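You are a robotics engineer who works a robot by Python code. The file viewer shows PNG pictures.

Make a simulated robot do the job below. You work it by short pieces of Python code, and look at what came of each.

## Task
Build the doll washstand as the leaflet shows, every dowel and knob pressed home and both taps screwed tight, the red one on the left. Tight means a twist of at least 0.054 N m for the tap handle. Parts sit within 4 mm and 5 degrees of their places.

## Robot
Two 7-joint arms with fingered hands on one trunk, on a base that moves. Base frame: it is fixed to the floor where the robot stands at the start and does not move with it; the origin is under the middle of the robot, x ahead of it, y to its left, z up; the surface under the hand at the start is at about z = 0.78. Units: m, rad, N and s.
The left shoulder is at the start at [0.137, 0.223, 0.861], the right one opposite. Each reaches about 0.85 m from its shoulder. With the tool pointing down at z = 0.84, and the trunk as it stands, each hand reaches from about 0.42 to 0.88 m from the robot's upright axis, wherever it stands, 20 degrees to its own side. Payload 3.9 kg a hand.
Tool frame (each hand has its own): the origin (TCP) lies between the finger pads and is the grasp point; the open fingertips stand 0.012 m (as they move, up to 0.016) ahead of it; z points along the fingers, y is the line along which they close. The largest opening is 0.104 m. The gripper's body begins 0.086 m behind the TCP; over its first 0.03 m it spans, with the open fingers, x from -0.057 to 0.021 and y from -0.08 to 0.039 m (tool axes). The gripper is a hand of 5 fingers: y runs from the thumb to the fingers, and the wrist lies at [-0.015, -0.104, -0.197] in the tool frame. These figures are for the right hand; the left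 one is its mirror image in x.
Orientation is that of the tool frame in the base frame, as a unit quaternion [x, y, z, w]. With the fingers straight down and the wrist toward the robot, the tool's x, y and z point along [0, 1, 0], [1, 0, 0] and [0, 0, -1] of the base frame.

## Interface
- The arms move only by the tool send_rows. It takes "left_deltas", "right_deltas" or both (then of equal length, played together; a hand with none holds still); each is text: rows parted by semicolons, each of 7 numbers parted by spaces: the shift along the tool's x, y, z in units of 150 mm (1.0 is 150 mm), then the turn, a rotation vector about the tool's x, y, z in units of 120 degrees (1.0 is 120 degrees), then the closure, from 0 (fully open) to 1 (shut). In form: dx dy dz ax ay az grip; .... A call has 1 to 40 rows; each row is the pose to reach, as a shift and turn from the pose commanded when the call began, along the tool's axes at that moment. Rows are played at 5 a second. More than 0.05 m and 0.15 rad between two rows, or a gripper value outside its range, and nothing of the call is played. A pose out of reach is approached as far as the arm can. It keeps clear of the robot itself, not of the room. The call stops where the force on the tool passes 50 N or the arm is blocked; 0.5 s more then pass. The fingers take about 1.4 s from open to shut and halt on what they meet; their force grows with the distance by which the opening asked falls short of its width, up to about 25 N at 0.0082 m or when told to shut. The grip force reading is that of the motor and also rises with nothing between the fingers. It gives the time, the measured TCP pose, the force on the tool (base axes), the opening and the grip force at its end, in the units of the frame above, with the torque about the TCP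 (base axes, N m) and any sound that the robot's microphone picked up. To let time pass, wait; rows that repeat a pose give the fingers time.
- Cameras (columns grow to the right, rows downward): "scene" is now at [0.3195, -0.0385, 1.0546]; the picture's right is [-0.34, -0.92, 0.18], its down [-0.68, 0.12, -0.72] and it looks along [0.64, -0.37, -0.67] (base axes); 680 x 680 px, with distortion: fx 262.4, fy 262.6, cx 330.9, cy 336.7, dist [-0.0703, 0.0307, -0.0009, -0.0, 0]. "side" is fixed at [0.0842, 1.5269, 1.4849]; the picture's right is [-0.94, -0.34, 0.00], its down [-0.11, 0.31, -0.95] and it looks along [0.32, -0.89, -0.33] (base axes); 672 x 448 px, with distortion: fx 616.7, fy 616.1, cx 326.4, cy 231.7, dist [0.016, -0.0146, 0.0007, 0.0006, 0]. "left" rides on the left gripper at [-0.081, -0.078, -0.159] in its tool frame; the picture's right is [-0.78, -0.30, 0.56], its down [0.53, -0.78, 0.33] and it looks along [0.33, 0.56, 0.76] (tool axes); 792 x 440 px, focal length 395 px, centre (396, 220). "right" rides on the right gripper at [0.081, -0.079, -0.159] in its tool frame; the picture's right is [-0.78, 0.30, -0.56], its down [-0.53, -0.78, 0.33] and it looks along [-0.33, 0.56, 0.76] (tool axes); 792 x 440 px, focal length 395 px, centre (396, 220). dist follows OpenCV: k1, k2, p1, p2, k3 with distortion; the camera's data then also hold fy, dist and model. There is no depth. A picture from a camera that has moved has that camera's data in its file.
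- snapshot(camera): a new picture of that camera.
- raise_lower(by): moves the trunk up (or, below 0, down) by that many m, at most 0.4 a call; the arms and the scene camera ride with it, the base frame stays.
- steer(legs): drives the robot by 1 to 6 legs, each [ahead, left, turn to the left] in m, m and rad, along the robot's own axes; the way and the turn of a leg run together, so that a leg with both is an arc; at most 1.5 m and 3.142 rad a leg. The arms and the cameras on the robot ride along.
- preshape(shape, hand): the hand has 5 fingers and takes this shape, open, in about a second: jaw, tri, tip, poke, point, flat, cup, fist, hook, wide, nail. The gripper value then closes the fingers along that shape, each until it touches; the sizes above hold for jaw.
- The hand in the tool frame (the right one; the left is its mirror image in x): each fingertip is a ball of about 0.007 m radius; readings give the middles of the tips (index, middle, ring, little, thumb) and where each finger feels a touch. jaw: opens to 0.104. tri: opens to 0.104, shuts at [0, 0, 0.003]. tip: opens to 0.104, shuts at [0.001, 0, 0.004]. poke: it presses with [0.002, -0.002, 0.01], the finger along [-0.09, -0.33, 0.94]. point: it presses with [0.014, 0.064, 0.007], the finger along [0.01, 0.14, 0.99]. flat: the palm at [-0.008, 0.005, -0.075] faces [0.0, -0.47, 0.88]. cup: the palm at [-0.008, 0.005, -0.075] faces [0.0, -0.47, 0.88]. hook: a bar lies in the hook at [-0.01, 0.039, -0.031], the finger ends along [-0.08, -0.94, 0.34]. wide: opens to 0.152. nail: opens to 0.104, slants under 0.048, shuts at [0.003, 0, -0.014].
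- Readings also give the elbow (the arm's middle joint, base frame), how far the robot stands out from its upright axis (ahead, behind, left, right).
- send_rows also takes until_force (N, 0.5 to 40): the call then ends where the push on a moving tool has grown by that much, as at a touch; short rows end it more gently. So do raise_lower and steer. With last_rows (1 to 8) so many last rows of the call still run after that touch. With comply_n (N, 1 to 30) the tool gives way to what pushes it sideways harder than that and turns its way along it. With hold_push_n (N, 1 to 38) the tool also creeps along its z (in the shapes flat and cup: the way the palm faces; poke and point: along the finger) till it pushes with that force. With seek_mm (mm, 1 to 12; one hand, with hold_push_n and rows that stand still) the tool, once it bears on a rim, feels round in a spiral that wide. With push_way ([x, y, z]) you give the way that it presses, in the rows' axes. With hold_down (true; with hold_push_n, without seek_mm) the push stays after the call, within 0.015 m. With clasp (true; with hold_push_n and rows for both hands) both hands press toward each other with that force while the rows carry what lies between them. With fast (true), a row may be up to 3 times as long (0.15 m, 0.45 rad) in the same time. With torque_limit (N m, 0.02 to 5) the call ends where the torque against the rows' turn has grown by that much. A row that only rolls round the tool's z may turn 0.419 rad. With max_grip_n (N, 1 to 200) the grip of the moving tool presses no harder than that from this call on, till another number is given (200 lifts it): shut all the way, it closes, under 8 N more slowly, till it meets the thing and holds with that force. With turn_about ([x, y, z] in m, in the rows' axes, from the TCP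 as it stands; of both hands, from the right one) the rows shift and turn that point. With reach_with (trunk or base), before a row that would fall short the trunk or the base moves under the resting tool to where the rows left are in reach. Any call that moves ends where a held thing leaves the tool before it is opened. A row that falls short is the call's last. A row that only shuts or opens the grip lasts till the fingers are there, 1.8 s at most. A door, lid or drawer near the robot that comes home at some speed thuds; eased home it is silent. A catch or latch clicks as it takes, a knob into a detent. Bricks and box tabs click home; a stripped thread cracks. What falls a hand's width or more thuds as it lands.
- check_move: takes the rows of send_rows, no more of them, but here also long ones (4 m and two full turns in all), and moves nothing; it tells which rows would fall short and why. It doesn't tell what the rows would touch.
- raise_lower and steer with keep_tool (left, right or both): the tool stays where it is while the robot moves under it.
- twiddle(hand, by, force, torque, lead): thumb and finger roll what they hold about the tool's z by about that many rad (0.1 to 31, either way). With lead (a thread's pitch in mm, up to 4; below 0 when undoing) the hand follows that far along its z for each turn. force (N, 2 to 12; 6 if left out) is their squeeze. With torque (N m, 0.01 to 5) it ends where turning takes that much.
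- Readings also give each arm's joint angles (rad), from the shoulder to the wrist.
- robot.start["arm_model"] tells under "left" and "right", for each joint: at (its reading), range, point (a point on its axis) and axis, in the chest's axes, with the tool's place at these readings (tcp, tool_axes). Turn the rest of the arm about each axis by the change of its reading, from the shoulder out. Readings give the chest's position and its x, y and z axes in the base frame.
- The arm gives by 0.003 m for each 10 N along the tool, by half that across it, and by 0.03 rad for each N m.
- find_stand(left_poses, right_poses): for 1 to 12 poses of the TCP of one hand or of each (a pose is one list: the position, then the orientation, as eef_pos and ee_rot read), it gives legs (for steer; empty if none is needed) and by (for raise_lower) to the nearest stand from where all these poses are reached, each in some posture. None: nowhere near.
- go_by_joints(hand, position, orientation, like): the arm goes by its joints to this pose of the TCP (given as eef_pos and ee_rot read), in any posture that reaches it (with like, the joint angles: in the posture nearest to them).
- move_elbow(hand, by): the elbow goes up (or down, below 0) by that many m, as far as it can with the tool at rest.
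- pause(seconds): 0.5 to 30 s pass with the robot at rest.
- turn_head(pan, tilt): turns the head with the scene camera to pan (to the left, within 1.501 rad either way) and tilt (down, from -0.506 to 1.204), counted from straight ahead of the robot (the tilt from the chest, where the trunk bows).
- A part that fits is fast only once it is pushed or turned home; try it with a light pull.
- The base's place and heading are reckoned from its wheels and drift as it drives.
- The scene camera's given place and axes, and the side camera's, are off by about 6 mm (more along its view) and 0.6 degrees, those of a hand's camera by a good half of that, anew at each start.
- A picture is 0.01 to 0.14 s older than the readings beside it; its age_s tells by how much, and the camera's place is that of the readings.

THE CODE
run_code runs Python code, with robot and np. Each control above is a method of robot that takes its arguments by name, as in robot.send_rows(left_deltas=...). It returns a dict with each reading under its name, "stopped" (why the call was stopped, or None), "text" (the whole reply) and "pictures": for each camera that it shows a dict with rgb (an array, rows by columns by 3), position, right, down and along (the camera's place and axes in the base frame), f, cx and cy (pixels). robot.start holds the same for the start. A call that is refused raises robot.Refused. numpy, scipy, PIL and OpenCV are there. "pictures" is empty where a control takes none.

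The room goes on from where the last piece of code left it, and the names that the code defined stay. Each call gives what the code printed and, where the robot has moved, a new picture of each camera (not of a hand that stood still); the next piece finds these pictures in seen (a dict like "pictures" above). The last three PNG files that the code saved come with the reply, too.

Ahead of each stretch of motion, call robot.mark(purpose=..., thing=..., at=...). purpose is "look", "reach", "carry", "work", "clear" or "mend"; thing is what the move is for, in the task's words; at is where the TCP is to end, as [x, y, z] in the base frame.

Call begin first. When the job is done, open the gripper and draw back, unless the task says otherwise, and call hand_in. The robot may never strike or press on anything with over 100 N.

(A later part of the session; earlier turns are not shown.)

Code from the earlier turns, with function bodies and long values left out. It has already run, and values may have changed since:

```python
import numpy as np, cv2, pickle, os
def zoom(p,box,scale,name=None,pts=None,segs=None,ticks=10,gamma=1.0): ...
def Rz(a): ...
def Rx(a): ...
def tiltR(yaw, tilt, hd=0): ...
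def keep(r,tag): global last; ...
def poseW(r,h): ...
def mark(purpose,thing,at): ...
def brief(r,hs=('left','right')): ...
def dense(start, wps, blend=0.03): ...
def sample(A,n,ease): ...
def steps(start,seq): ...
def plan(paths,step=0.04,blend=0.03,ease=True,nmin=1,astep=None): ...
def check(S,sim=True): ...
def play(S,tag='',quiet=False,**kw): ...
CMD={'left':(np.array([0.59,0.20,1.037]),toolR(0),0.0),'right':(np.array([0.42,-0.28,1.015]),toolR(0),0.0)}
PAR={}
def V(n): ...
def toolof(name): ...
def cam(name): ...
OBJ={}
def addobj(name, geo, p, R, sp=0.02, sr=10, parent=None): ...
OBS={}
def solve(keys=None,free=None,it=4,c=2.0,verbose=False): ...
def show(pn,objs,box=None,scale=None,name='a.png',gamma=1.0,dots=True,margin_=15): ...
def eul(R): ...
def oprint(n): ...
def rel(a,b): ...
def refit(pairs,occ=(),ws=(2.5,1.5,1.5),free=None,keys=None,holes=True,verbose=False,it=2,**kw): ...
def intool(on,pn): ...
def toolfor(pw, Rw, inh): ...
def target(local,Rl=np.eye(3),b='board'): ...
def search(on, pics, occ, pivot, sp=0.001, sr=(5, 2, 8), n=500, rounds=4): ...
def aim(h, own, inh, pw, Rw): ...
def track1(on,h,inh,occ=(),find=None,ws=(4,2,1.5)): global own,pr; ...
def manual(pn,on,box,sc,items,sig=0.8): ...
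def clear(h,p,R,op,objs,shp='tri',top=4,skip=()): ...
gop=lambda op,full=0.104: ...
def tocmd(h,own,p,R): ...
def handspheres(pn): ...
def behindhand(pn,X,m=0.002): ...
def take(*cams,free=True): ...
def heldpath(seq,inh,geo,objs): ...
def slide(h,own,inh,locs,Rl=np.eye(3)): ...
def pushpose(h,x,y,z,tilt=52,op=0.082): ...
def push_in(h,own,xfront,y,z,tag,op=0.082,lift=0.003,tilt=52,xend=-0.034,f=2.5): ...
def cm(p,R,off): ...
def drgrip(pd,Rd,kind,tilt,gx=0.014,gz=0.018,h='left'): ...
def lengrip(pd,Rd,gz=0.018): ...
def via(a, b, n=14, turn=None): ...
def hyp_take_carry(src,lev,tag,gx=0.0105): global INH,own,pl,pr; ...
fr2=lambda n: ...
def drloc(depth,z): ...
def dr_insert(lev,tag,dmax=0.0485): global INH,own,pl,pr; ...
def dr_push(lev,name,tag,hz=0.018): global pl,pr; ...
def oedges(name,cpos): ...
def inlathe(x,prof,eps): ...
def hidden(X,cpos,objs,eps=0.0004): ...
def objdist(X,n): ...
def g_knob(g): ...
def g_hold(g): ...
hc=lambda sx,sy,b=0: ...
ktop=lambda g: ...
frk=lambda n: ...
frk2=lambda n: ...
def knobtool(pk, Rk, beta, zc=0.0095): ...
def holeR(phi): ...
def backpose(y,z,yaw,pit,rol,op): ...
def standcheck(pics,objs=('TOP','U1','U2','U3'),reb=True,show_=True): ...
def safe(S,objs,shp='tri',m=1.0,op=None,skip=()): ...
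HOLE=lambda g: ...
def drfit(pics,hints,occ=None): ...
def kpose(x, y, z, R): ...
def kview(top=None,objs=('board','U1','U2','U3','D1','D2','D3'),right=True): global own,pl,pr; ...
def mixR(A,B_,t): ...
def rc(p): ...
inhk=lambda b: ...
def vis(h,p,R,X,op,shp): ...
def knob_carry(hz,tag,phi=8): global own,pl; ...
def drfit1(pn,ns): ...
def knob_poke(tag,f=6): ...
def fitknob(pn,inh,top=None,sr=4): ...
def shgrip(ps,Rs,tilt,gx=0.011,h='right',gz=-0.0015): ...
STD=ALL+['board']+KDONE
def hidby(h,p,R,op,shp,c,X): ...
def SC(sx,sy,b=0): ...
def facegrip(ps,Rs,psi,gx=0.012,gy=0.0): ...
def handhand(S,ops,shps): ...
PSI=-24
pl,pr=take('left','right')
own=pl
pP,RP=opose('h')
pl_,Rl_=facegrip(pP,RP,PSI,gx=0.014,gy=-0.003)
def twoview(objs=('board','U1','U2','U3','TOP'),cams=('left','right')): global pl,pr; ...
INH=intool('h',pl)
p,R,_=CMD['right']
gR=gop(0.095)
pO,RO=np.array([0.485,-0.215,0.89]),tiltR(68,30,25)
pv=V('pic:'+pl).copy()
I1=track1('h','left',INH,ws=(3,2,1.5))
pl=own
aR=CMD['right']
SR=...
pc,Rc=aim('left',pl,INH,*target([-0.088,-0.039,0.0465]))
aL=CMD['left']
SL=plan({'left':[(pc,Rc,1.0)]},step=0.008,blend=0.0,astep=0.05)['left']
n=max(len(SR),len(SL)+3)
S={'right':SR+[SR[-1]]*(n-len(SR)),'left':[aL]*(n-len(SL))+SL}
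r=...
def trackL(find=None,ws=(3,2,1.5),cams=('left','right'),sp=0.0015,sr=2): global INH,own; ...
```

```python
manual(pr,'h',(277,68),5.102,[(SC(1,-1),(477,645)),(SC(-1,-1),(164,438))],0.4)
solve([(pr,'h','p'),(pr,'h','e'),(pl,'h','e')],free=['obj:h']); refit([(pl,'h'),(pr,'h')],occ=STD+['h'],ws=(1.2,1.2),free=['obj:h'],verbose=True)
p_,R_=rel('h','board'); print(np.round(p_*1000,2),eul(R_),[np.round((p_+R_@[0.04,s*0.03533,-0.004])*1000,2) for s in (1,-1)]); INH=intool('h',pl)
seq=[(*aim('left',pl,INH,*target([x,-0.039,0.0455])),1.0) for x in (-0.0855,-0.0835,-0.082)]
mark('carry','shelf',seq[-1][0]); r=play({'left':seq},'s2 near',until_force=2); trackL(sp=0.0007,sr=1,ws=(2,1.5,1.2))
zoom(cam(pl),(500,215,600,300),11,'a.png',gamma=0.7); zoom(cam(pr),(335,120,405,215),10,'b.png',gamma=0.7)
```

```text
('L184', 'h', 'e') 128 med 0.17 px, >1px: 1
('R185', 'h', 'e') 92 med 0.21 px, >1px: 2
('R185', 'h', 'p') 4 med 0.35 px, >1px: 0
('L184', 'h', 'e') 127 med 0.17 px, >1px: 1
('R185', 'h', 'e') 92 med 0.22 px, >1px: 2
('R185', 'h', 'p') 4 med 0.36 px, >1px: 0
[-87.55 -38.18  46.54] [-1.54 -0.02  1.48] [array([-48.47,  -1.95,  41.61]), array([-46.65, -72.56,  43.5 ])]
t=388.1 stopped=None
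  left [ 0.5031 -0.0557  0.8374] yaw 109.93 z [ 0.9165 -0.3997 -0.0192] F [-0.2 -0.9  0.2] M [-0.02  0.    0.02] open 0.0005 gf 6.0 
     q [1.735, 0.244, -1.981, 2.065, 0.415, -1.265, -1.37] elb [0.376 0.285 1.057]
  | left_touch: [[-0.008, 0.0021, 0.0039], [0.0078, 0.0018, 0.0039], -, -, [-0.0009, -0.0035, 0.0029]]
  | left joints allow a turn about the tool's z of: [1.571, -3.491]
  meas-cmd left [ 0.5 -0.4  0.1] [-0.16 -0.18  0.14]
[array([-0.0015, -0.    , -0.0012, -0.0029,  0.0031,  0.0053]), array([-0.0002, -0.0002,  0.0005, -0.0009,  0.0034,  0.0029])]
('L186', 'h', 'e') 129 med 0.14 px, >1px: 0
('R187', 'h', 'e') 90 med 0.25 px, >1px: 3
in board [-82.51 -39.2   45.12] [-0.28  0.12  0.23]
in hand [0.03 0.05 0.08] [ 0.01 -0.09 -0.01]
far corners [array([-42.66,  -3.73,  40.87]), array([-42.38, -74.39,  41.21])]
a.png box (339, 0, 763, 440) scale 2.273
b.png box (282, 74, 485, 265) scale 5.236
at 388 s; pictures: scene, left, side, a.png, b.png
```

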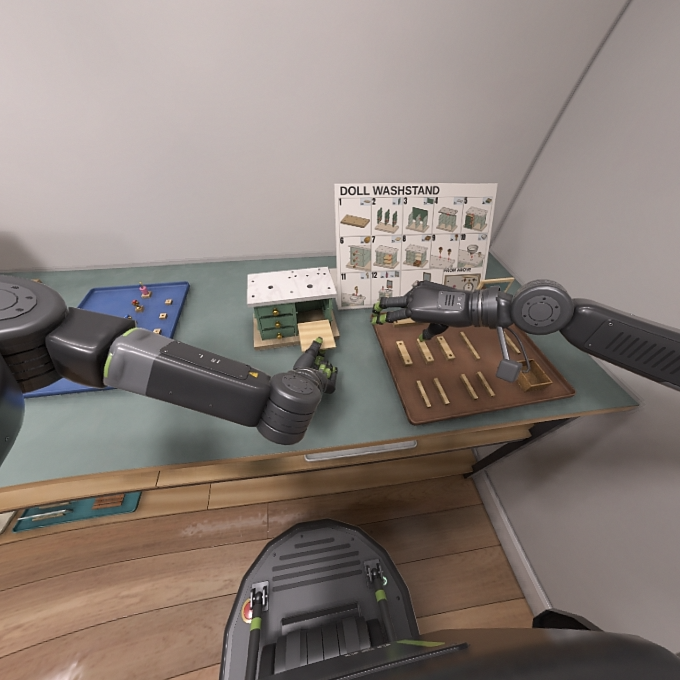

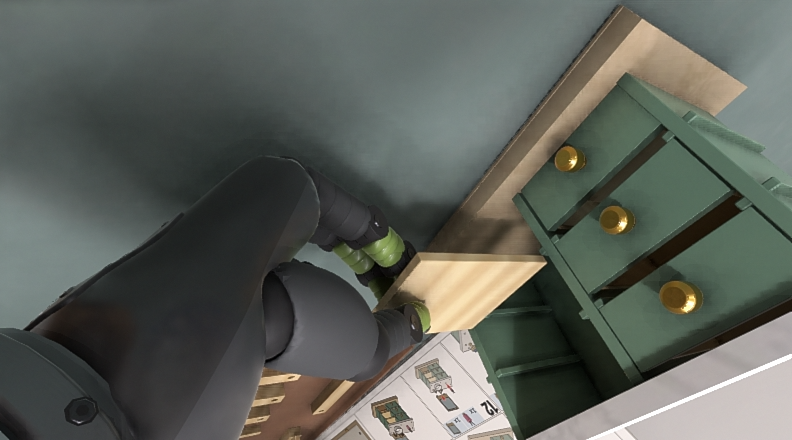

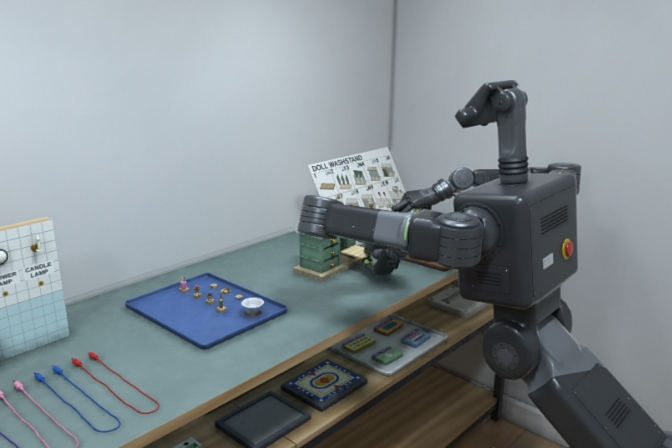

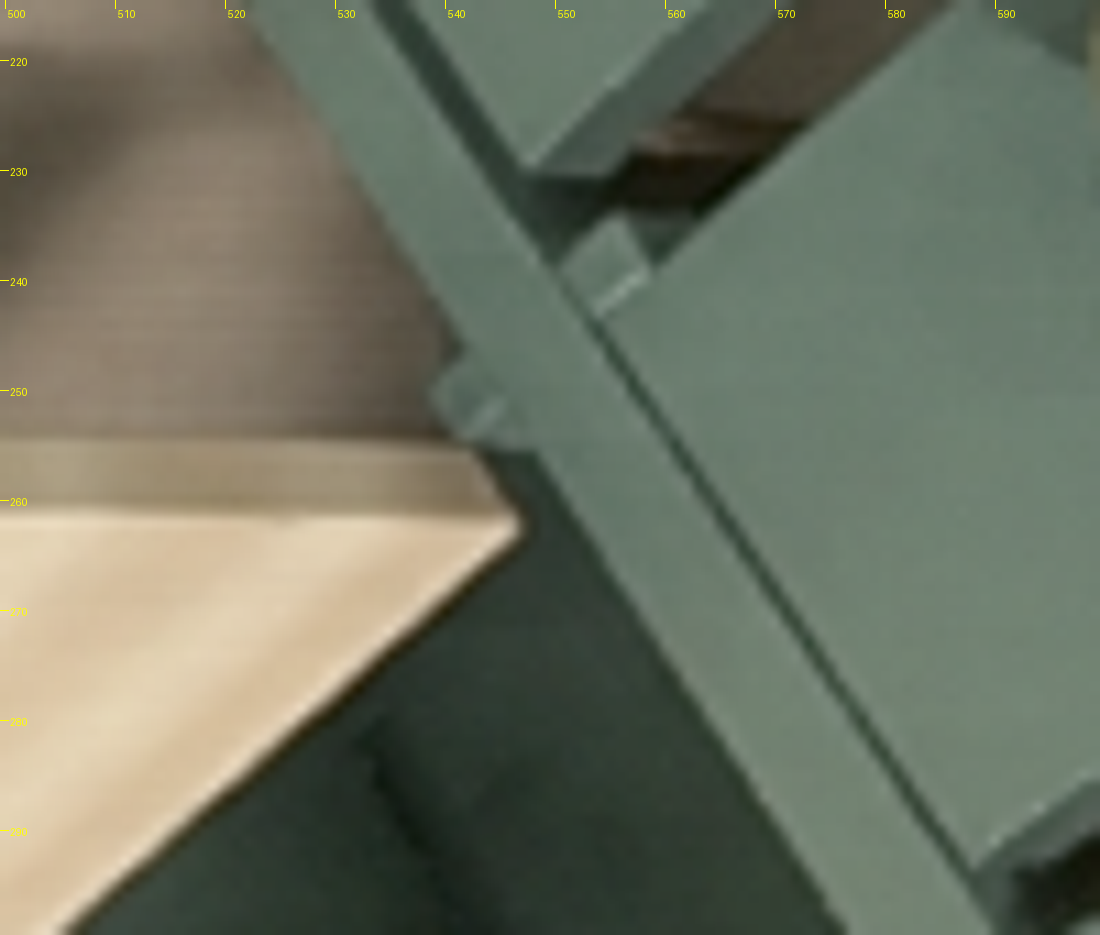

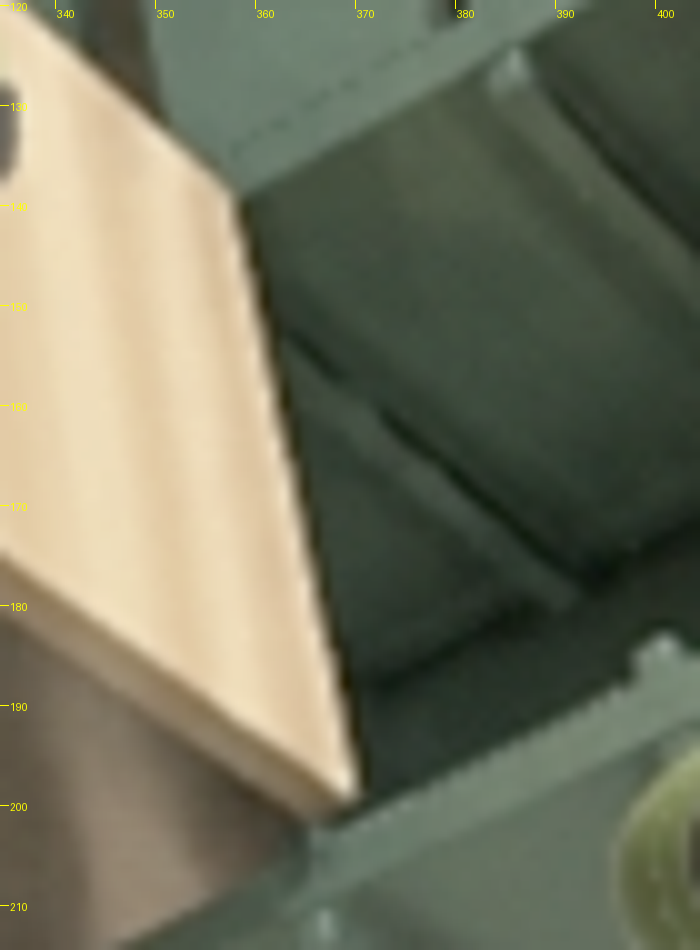

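```python
def sh_insert(zr,tag,xend=-0.016):
    locs=[(-0.080,0.0035),(-0.078,0.0035),(-0.075,0.0035),(-0.070,0.0035),(-0.063,0.0033),(-0.055,0.003),(-0.047,0.0027),(-0.039,0.0023),(-0.031,0.0018),(-0.024,0.0012),(xend-0.003,0.0006),(xend,0.0002)]
    S={'left':[(*aim('left',pl,INH,*target([x,-0.03895,zr+0.004+z])),1.0) for x,z in locs]}
    e=toolfor(*target([xend,-0.039,zr+0.004]),INH); print(clear('left',*e,0.003,STD+['table'],'tri',3),clear('left',*e,0.016,STD+['table'],'tri',3))
    if check(S): mark('carry','shelf',S['left'][-1][0]); return play(S,tag,until_force=2.5)
r=sh_insert(0.038,'s2 in'); trackL(sp=0.001,sr=1.5,ws=(2,1.5,1.2))
```

```text
[(7.0, 'board', 'i2'), (8.0, 'table', 'm3'), (15.7, 'U1', 'm1')] [(3.3, 'board', 'i2'), (5.1, 'table', 'm3'), (17.9, 'U1', 'm1')]
left 12 rows; sim err 0.0001 margin 0.46 elbow zmin 1.06 q end [ 1.75  0.27 -1.99  1.86  0.47 -1.04 -1.49] elb [0.37 0.29 1.06]
every row is in reach
t=390.6 stopped=stopped in row 8 (left hand): the force on the tool changed by as much as was asked; the commanded pose now lies on the row's line, as far along as the tool got
  left [ 0.5359 -0.0534  0.8366] yaw 103.38 z [ 0.9128 -0.4076 -0.0239] F [-0.6  0.6  1.2] M [-0.03 -0.06 -0.01] open 0.0023 gf 6.6 
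     q [1.756, 0.258, -1.993, 1.972, 0.442, -1.154, -1.422] elb [0.376 0.287 1.065]
  | left_touch: [[-0.0076, 0.0014, 0.004], [0.0088, 0.0009, 0.0032], -, -, [0.0004, -0.0026, 0.0039]]
  | left joints allow a turn about the tool's z of: [1.745, -3.665]
  | stopped in row 8 (left hand): the force on the tool changed by as much as was asked; the commanded pose now lies on the row's line, as far along as the tool got
  meas-cmd left [0. 0. 0.] [0. 0. 0.]
[array([-0.0018,  0.0005, -0.0015, -0.0044,  0.0053,  0.0043]), array([-0.0005, -0.0001,  0.0005, -0.001 ,  0.0025,  0.0027])]
('L188', 'h', 'e') 27 med 0.64 px, >1px: 4
('R189', 'h', 'e') 28 med 0.53 px, >1px: 3
in board [-49.92 -38.83  44.5 ] [ 0.02  1.32 -0.16]
in hand [-0.01  0.15  0.08] [-0.2   1.21  0.17]
far corners [array([-9.92, -3.61, 39.59]), array([-10.12, -74.27,  39.57])]
a.png box (340, 0, 737, 440) scale 2.273
b.png box (307, 87, 485, 265) scale 5.618
at 391 s; pictures: scene, left, side, a.png, b.png
```

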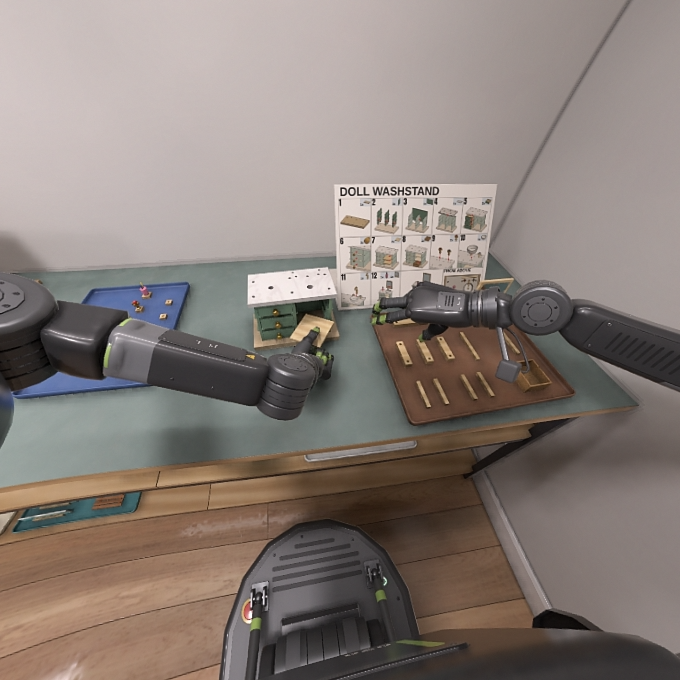

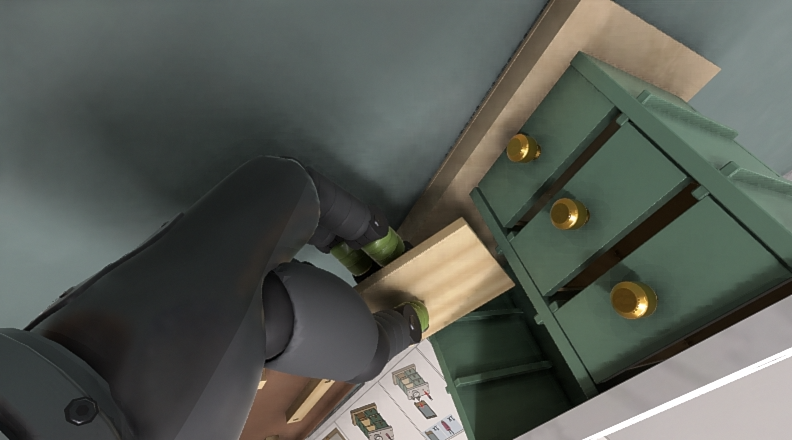

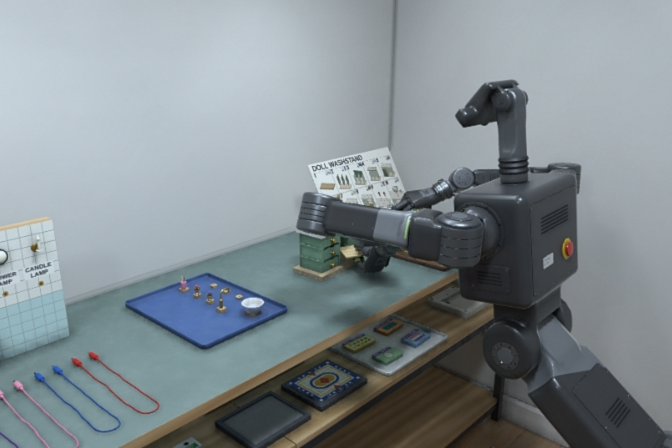

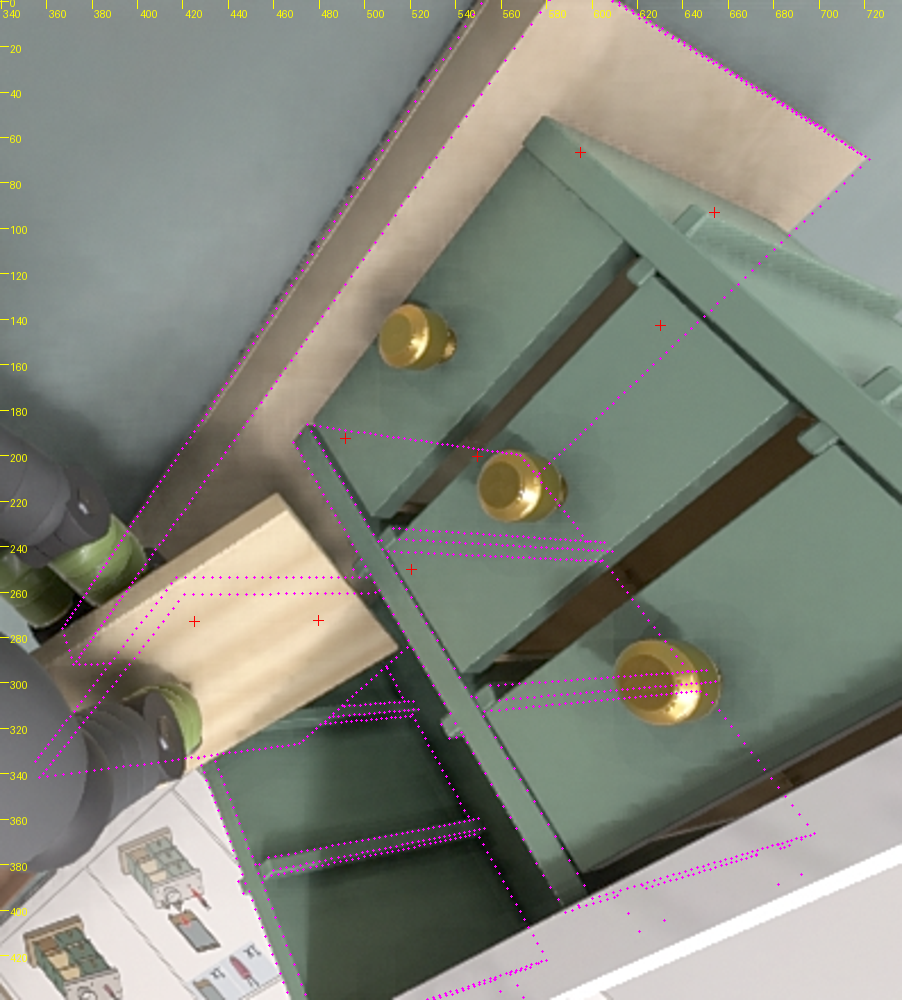

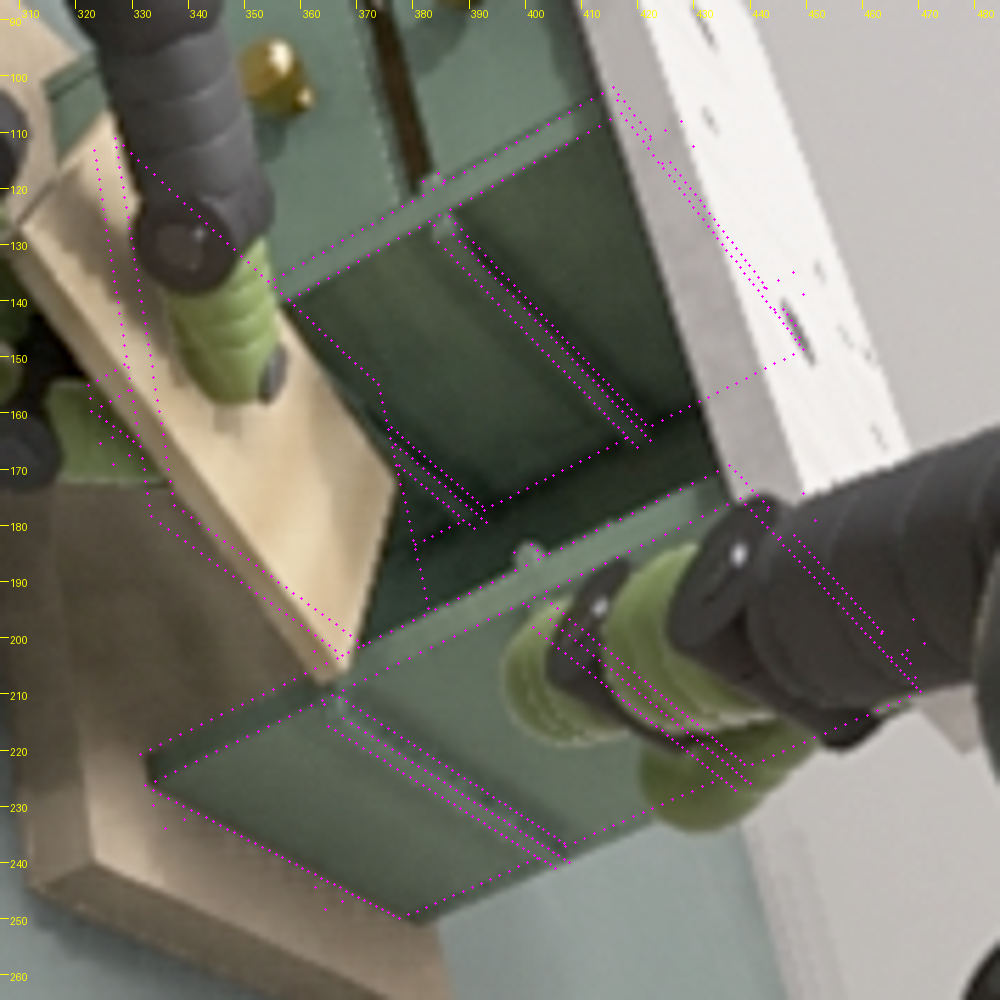

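```python
for k in [k for k in OBS if k[1]=='h']: del OBS[k]
addobj('h','shelf',*target([-0.055,-0.052,0.044],Rz(-33)),0.01,10)
manual(pl,'h',(340,0),2.273,[(SC(-1,1),(287,510)),(SC(-1,1,1),(277,493)),(SC(1,1),(398,650))],0.6)
manual(pr,'h',(307,87),5.618,[(SC(1,-1),(346,662)),(SC(1,1),(396,484)),(SC(-1,-1),(20,230))],0.6)
ks=[(pl,'h','p'),(pr,'h','p')]; solve(ks,free=['obj:h'],it=8,verbose=True)
refit([(pl,'h'),(pr,'h')],occ=STD+['h'],ws=(2,1.5,1.2),free=['obj:h'],verbose=True)
p_,R_=rel('h','board'); print(np.round(p_*1000,2),eul(R_),[np.round((p_+R_@[sx*0.04,s*0.03533,-0.004])*1000,2) for sx in (1,-1) for s in (1,-1)]); INH=intool('h',pl)
f=np.array(last['left_fingertips']); print(((f-INH[0])@INH[1])[[0,1,4]]*1000)
show(pl,['h','U1','U2'],box=(340,170,560,380),name='a.png',gamma=0.7); show(pr,['h','U1','U2'],box=(290,90,420,240),name='b.png',gamma=0.7)
```

```text
('L188', 'h', 'p') 6 med 0.10 px, >1px: 0
('R189', 'h', 'p') 6 med 0.08 px, >1px: 1
('L188', 'h', 'p') 6 med 0.18 px, >1px: 0
('R189', 'h', 'p') 6 med 0.15 px, >1px: 1
('L188', 'h', 'e') 89 med 0.15 px, >1px: 0
('R189', 'h', 'e') 60 med 0.19 px, >1px: 0
[-64.7  -34.46  44.25] [ -2.59  -0.86 -33.82] [array([-11.86, -27.6 ,  39.26]), array([-51.19, -86.21,  42.46]), array([-78.31,  16.93,  38.06]), array([-117.64,  -41.68,   41.26])]
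[[ -7.3782  -3.0923  -9.0073]
 [ -6.0052 -21.0488  -9.7626]
 [ -7.2791 -12.9651   4.8768]]
a.png box (340, 170, 560, 380) scale 4.762
b.png box (290, 90, 420, 240) scale 6.667
at 391 s; pictures: a.png, b.png
```

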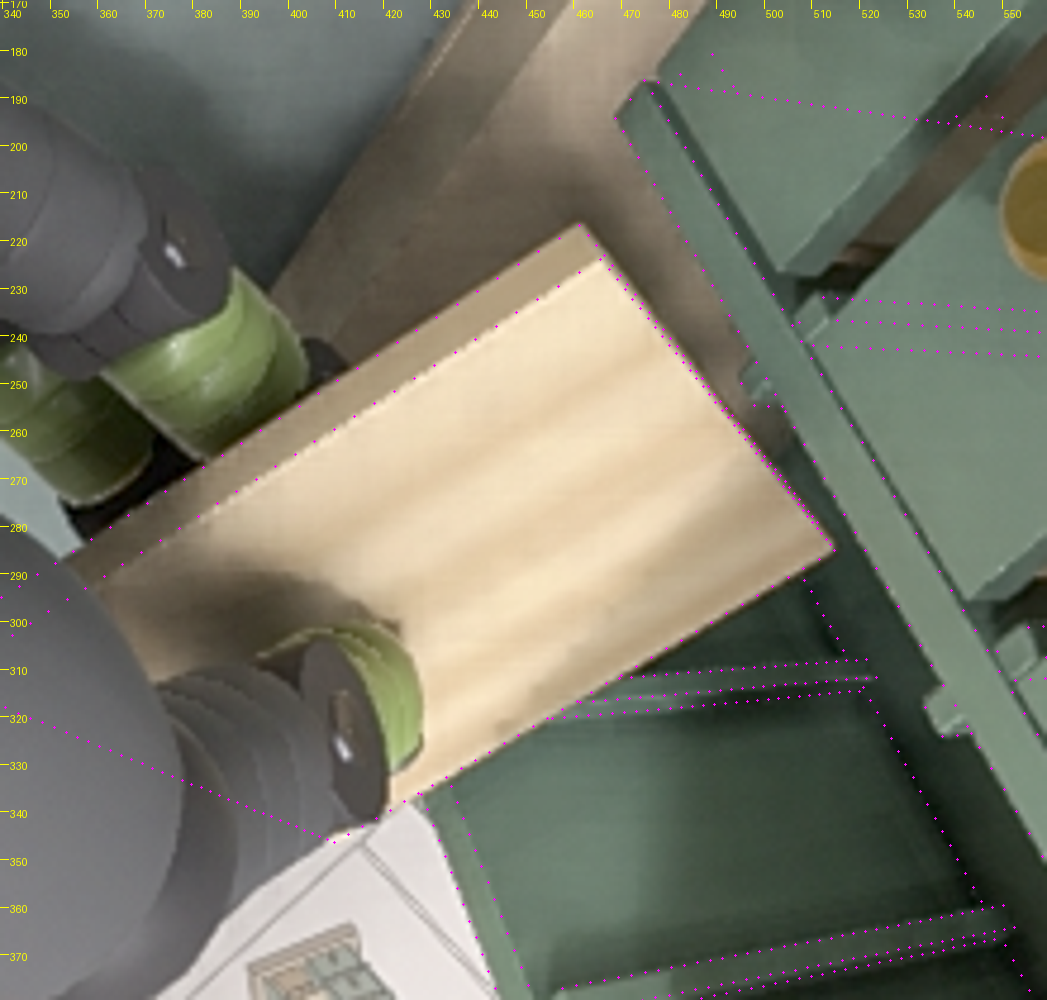

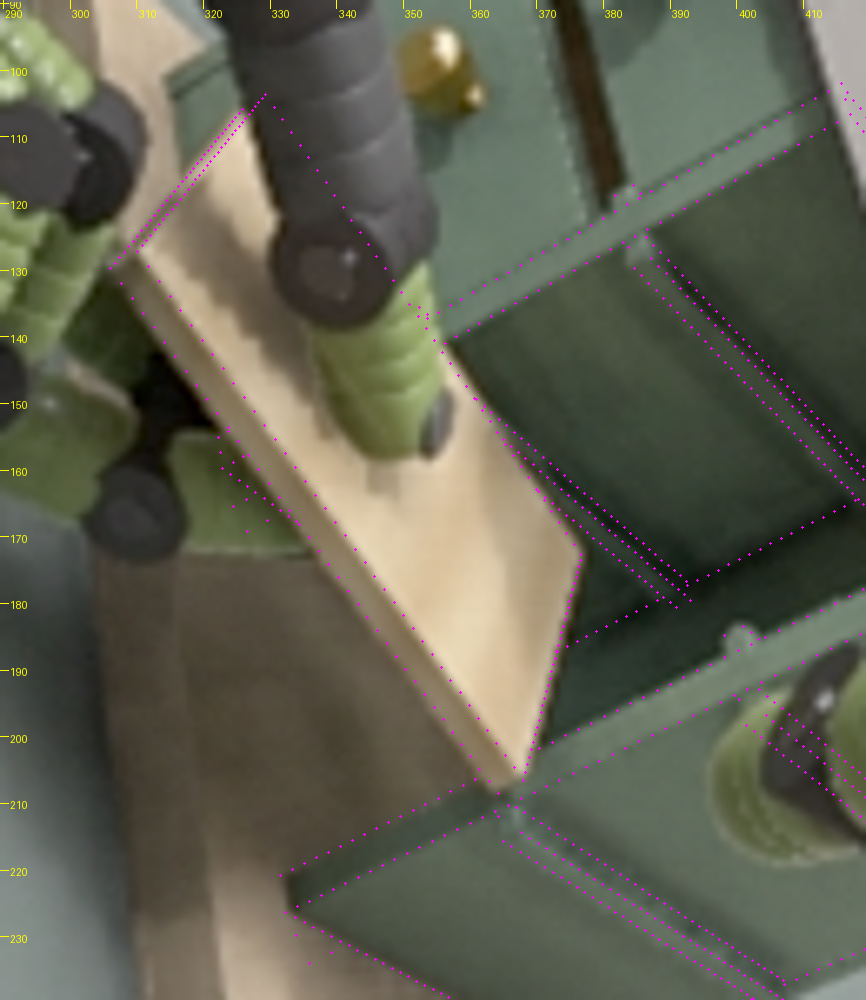

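```python
p0,R0=rel('h','board')
def locpath(keys,n):
    # keys: [(p,R)] in the board frame; even steps, rounded corners
    A=dense((keys[0][0],keys[0][1],1.0),[(p,R,1.0) for p,R in keys[1:]],0.008); return [(p,R) for p,R,_ in sample(A,n,True)]
for roll in (17,-17):
    keys=[(p0,R0),(p0+[-0.022,-0.002,0.004],Rz(6)@R0),(np.array([-0.093,-0.039,0.056]),Rz(-8)@Rx(roll*0.8)),(np.array([-0.085,-0.039,0.057]),Rx(roll))]
    S={'left':[(*aim('left',pl,INH,*target(p,R)),1.0) for p,R in locpath(keys,14)]}
    tl=[(*toolfor(*target(p,R),INH),1.0) for p,R in locpath(keys,40)]
    print(roll,steps(CMD['left'],S['left']),heldpath(tl,INH,'shelf',STD),handhand(S,{'left':0.003,'right':0.095},{'left':'tri','right':'tri'})); print(safe(S,STD+['table'],'tri',op=0.003))
    for x,z,ro in ((-0.068,0.057,roll),(-0.034,0.042,0),(-0.030,0.042,0)):
        e=toolfor(*target([x,-0.039,z],Rx(ro)),INH); print('   ',x,clear('left',*e,0.003,STD+['table'],'tri',3),clear('left',*e,0.014,STD+['table'],'tri',2))
```

```text
17 (np.float64(0.010123711453185153), 0.05905313777339399) [(3.7, 'U2', 0), (5.4, 'U2', 39), (5.5, 'U2', 38), (5.7, 'U2', 1)] [(61.5, 13, 'wrist', 'i3'), (63.7, 12, 'thumb3', 'i1')]
left clear [(9.8, 'table', 'palm', 40), (9.9, 'table', 'palm', 39), (10.0, 'table', 'palm', 38)]
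left 14 rows; sim err 0.0001 margin 0.18 elbow zmin 1.05 q end [ 1.69 -0.22 -1.94  1.52  0.79 -1.83 -1.35] elb [0.37 0.13 1.05]
every row is in reach
True
    -0.068 [(9.0, 'table', 'palm'), (30.7, 'U1', 'm1'), (34.1, 'board', 'm2')] [(9.0, 'table', 'palm'), (30.8, 'board', 'm1')]
    -0.034 [(4.8, 'U1', 'm1'), (7.8, 'board', 'm2'), (8.0, 'table', 'm3')] [(4.4, 'board', 'm2'), (5.6, 'table', 'm3')]
    -0.03 [(4.8, 'U1', 'm1'), (6.2, 'board', 'm2'), (8.0, 'table', 'm3')] [(3.2, 'board', 'm2'), (5.6, 'table', 'm3')]
-17 (np.float64(0.009354151474320173), 0.054584895159436916) [(3.6, 'U2', 0), (5.4, 'U1', 39), (5.4, 'U2', 1), (5.7, 'U1', 38)] [(48.4, 13, 'l2', 'i1'), (49.4, 12, 'l2', 'i1')]
left clear [(12.4, 'table', 'm3', 0), (12.7, 'table', 'm3', 1), (13.3, 'table', 'm3', 2)]
left 14 rows; sim err 0.0002 margin 0.40 elbow zmin 1.03 q end [ 1.63  0.02 -1.78  1.79  0.59 -1.61 -1.01] elb [0.38 0.21 1.03]
every row is in reach
True
    -0.068 [(28.0, 'table', 'i3'), (28.4, 'U1', 'm1'), (41.9, 'board', 'i2')] [(25.6, 'table', 'i3'), (28.2, 'U1', 'm1')]
    -0.034 [(4.8, 'U1', 'm1'), (7.8, 'board', 'm2'), (8.0, 'table', 'm3')] [(4.4, 'board', 'm2'), (5.6, 'table', 'm3')]
    -0.03 [(4.8, 'U1', 'm1'), (6.2, 'board', 'm2'), (8.0, 'table', 'm3')] [(3.2, 'board', 'm2'), (5.6, 'table', 'm3')]
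at 391 s; pictures: scene, side
```

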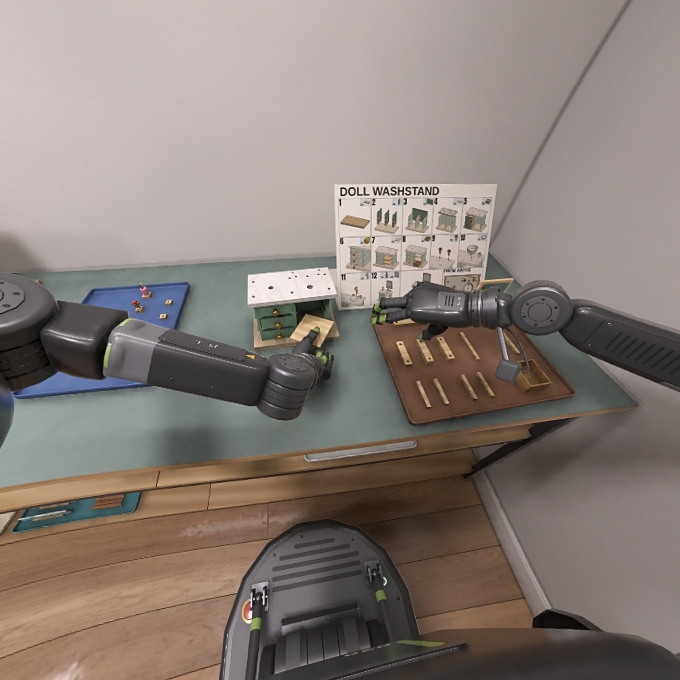

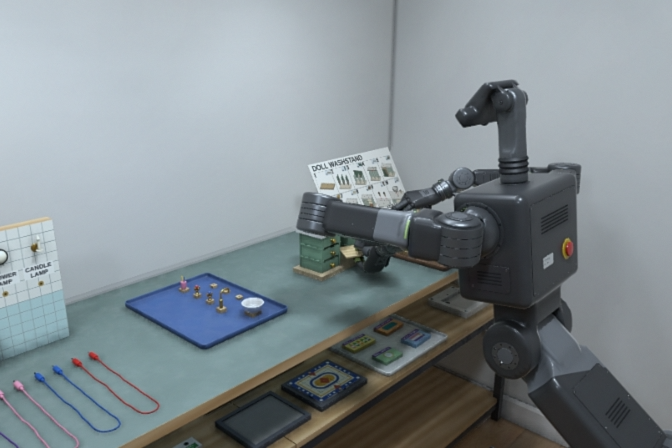

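```python
ROLL=-17; keys[2]=(keys[2][0],Rz(-8)@Rx(ROLL*0.8)); keys[3]=(np.array([-0.0845,-0.0384,0.057]),Rx(ROLL))
S={'left':[(*aim('left',pl,INH,*target(p,R)),1.0) for p,R in locpath(keys,12)]}
mark('mend','shelf',S['left'][-1][0]); r=play(S,'s2 square',max_grip_n=9); trackL(find=dict(sp=0.001,sr=(2,2,2),n=200))
p_,R_=rel('h','board'); print([np.round((p_+R_@[0.04,s*0.03533,z])*1000,2) for s in (1,-1) for z in (0,-0.004)])
```

```text
t=393.3 stopped=None
  left [ 0.5216 -0.0658  0.8527] yaw -96.53 z [ 0.9844  0.164  -0.0632] F [-0.2 -0.3  0.2] M [-0.01 -0.   -0.01] open 0.0003 gf 8.8 
     q [1.63, 0.016, -1.773, 1.792, 0.579, -1.621, -1.009] elb [0.378 0.21  1.029]
  | left_touch: [[-0.0093, 0.0032, 0.0041], [0.0074, 0.0019, 0.0037], -, -, [-0.0004, -0.0034, 0.0036]]
  | left joints allow a turn about the tool's z of: [1.222, -3.665]
  meas-cmd left [-0.6 -0.1  0. ] [ 0.02 -0.17  0.44]
[array([-0.0014, -0.0002, -0.0002, -0.0049,  0.0056,  0.005 ]), array([-0.0005, -0.    ,  0.0005, -0.0011,  0.0027,  0.0025])]
('L190', 'h', 'e') 86 med 0.15 px, >1px: 1
('R191', 'h', 'e') 31 med 0.24 px, >1px: 0
in board [-84.17 -38.96  58.08] [-15.13   0.     1.37]
in hand [ 0.31 -0.2  -0.23] [ 1.73 -0.37  1.01]
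far corners [array([-44.97,  -4.96,  44.99]), array([-43.34, -73.15,  63.44])]
a.png box (308, 102, 709, 440) scale 2.959
b.png box (284, 71, 485, 265) scale 5.155
[array([-44.99,  -3.91,  48.85]), array([-44.97,  -4.96,  44.99]), array([-43.36, -72.1 ,  67.3 ]), array([-43.34, -73.15,  63.44])]
at 393 s; pictures: scene, left, side, a.png, b.png
```

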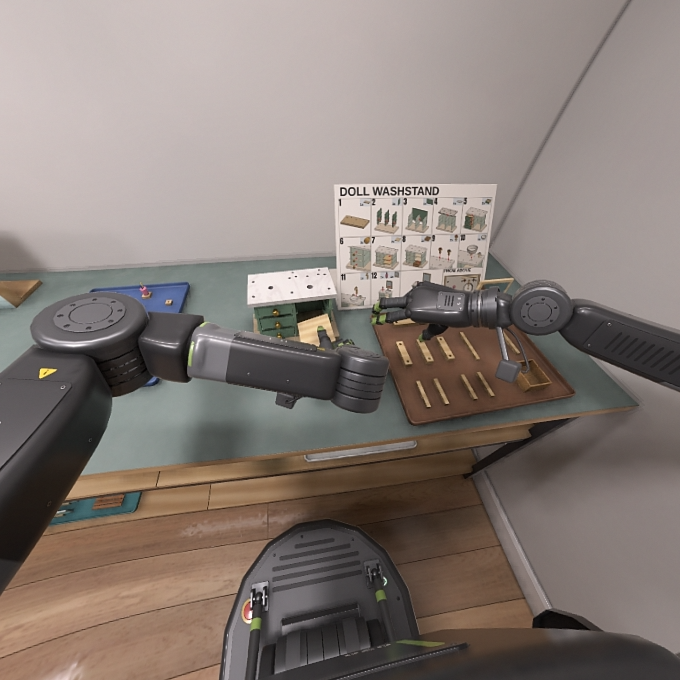

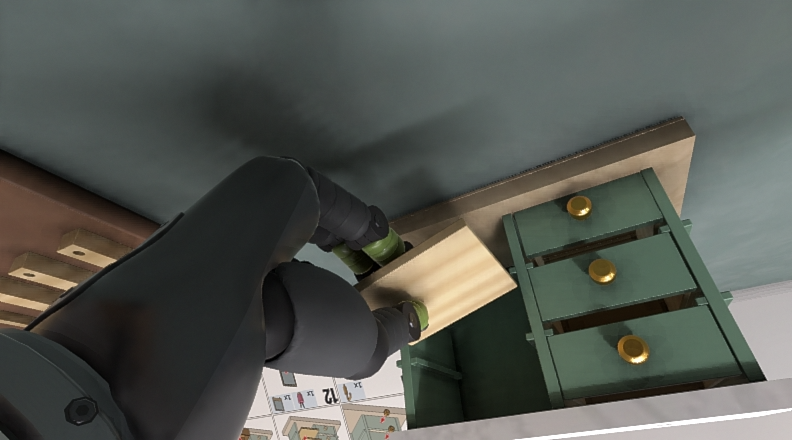

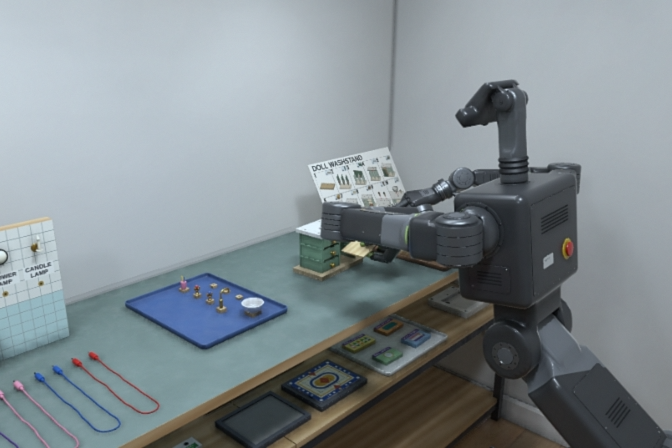

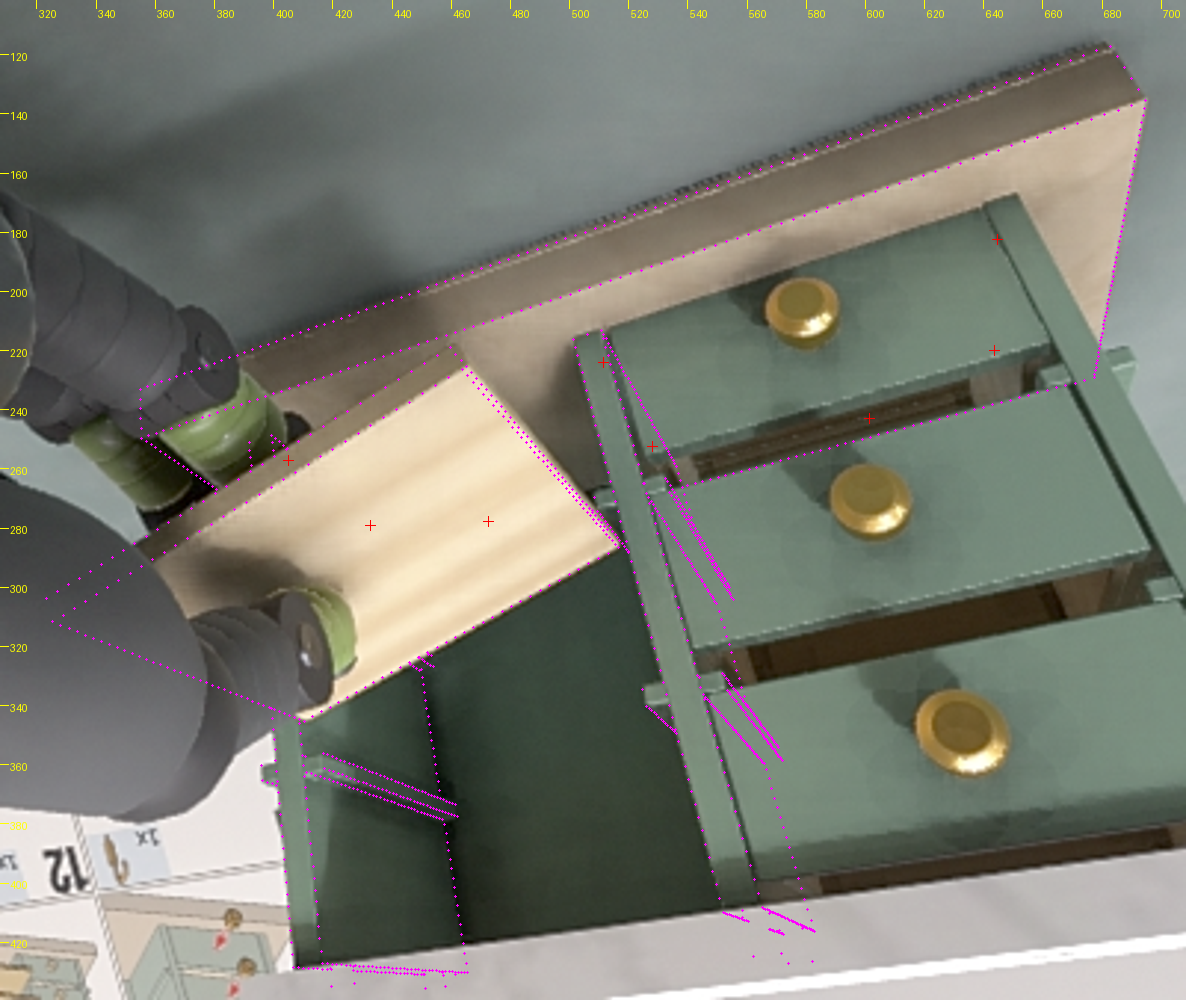

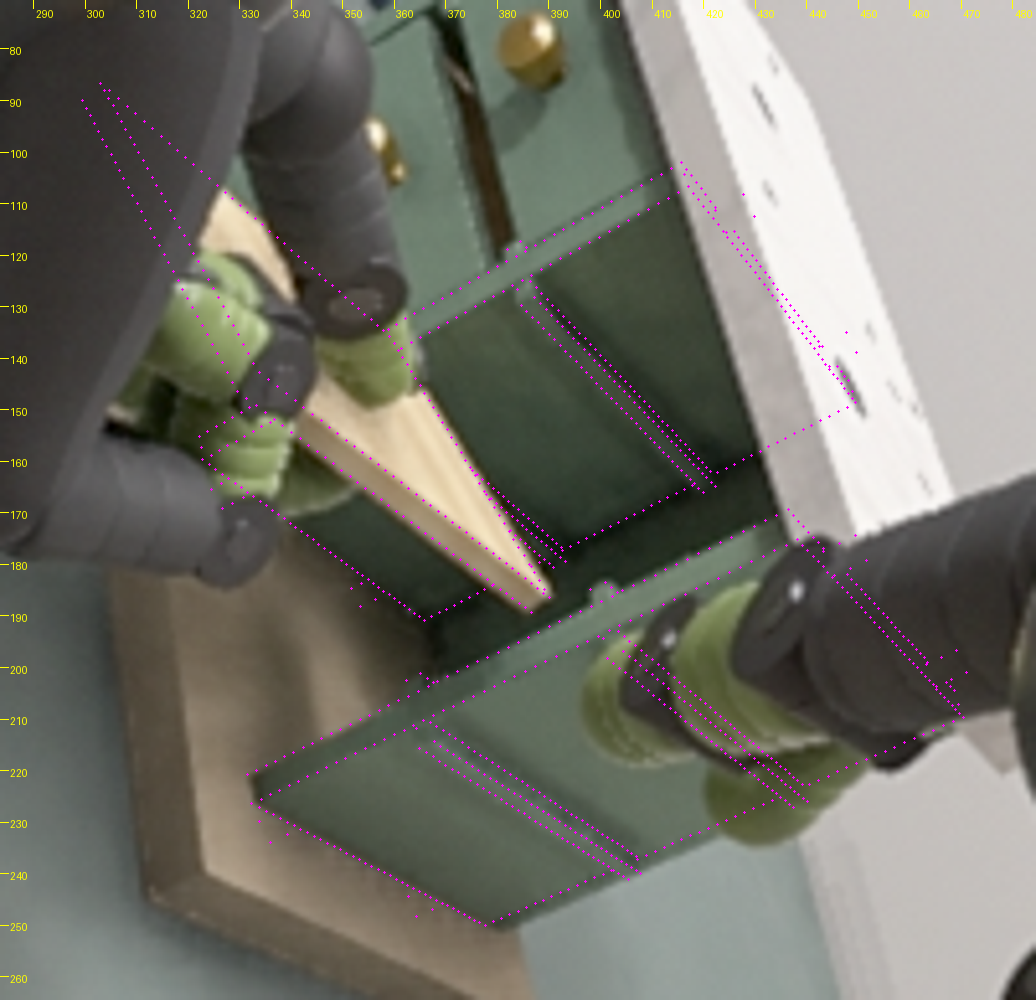

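```python
manual(pl,'h',(308,102),2.959,[(SC(-1,1),(470,364)),(SC(-1,1,1),(456,342)),(SC(1,1),(620,545))],0.3); manual(pr,'h',(284,71),5.155,[(SC(1,-1),(553,595))],0.4)
ks=[(pl,'h','p'),(pr,'h','p')]; solve(ks,free=['obj:h'],it=4); refit([(pl,'h'),(pr,'h')],occ=STD+['h'],ws=(1.2,1.2),free=['obj:h'],verbose=True)
p_,R_=rel('h','board'); print(np.round(p_*1000,2),eul(R_),[np.round((p_+R_@[0.04,s*0.03533,z])*1000,2) for s in (1,-1) for z in (0,-0.004)]); INH=intool('h',pl)
Rr=Rx(ROLL); cy=-0.03895-(Rr@[0,0,-0.002])[1]
seq=[(*aim('left',pl,INH,*target([x,cy,0.057],Rr)),1.0) for x in (-0.0825,-0.080,-0.077,-0.074,-0.0715)]
mark('carry','shelf',seq[-1][0]); r=play({'left':seq},'s2 enter',until_force=2); trackL(sp=0.0007,sr=1,ws=(2,1.5,1.2))
```

```text
('L190', 'h', 'e') 83 med 0.16 px, >1px: 0
('R191', 'h', 'e') 24 med 0.20 px, >1px: 0
('L190', 'h', 'p') 6 med 0.18 px, >1px: 0
('R191', 'h', 'p') 2 med 0.45 px, >1px: 0
('L190', 'h', 'e') 87 med 0.13 px, >1px: 0
('R191', 'h', 'e') 31 med 0.29 px, >1px: 0
('L190', 'h', 'p') 6 med 0.23 px, >1px: 0
('R191', 'h', 'p') 2 med 0.54 px, >1px: 0
[-83.48 -38.31  57.51] [-15.49  -0.26   0.97] [array([-44.02,  -3.59,  48.26]), array([-43.98,  -4.65,  44.4 ]), array([-42.95, -71.67,  67.13]), array([-42.91, -72.74,  63.27])]
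t=394.8 stopped=None
  left [ 0.5339 -0.0649  0.8534] yaw -98.01 z [ 0.9873  0.1416 -0.0721] F [-0.1 -0.2  0.1] M [-0.03 -0.01  0.01] open 0.0003 gf 9.0 
     q [1.63, 0.044, -1.766, 1.78, 0.572, -1.566, -1.028] elb [0.38  0.215 1.029]
  | left_touch: [[-0.009, 0.0032, 0.0035], [0.0082, 0.0021, 0.0029], -, -, [-0.0006, -0.0034, 0.0031]]
  | left joints allow a turn about the tool's z of: [1.222, -3.665]
  meas-cmd left [ 0.  -0.   0.8] [-0.03 -0.06  0.23]
[array([-0.0013, -0.0001, -0.0009, -0.0036,  0.0058,  0.0061]), array([-0.0005, -0.    ,  0.0007, -0.0018,  0.0034,  0.0028])]
('L192', 'h', 'e') 87 med 0.13 px, >1px: 0
('R193', 'h', 'e') 28 med 0.18 px, >1px: 0
in board [-71.54 -38.66  57.09] [-16.92   0.05   0.03]
in hand [ 0.37 -0.07 -0.17] [ 0.03 -0.    0.04]
far corners [array([-31.56,  -6.  ,  42.95]), array([-31.51, -73.6 ,  63.52])]
a.png box (309, 88, 721, 440) scale 2.841
b.png box (293, 82, 486, 265) scale 5.464
at 395 s; pictures: scene, left, side, a.png, b.png
```

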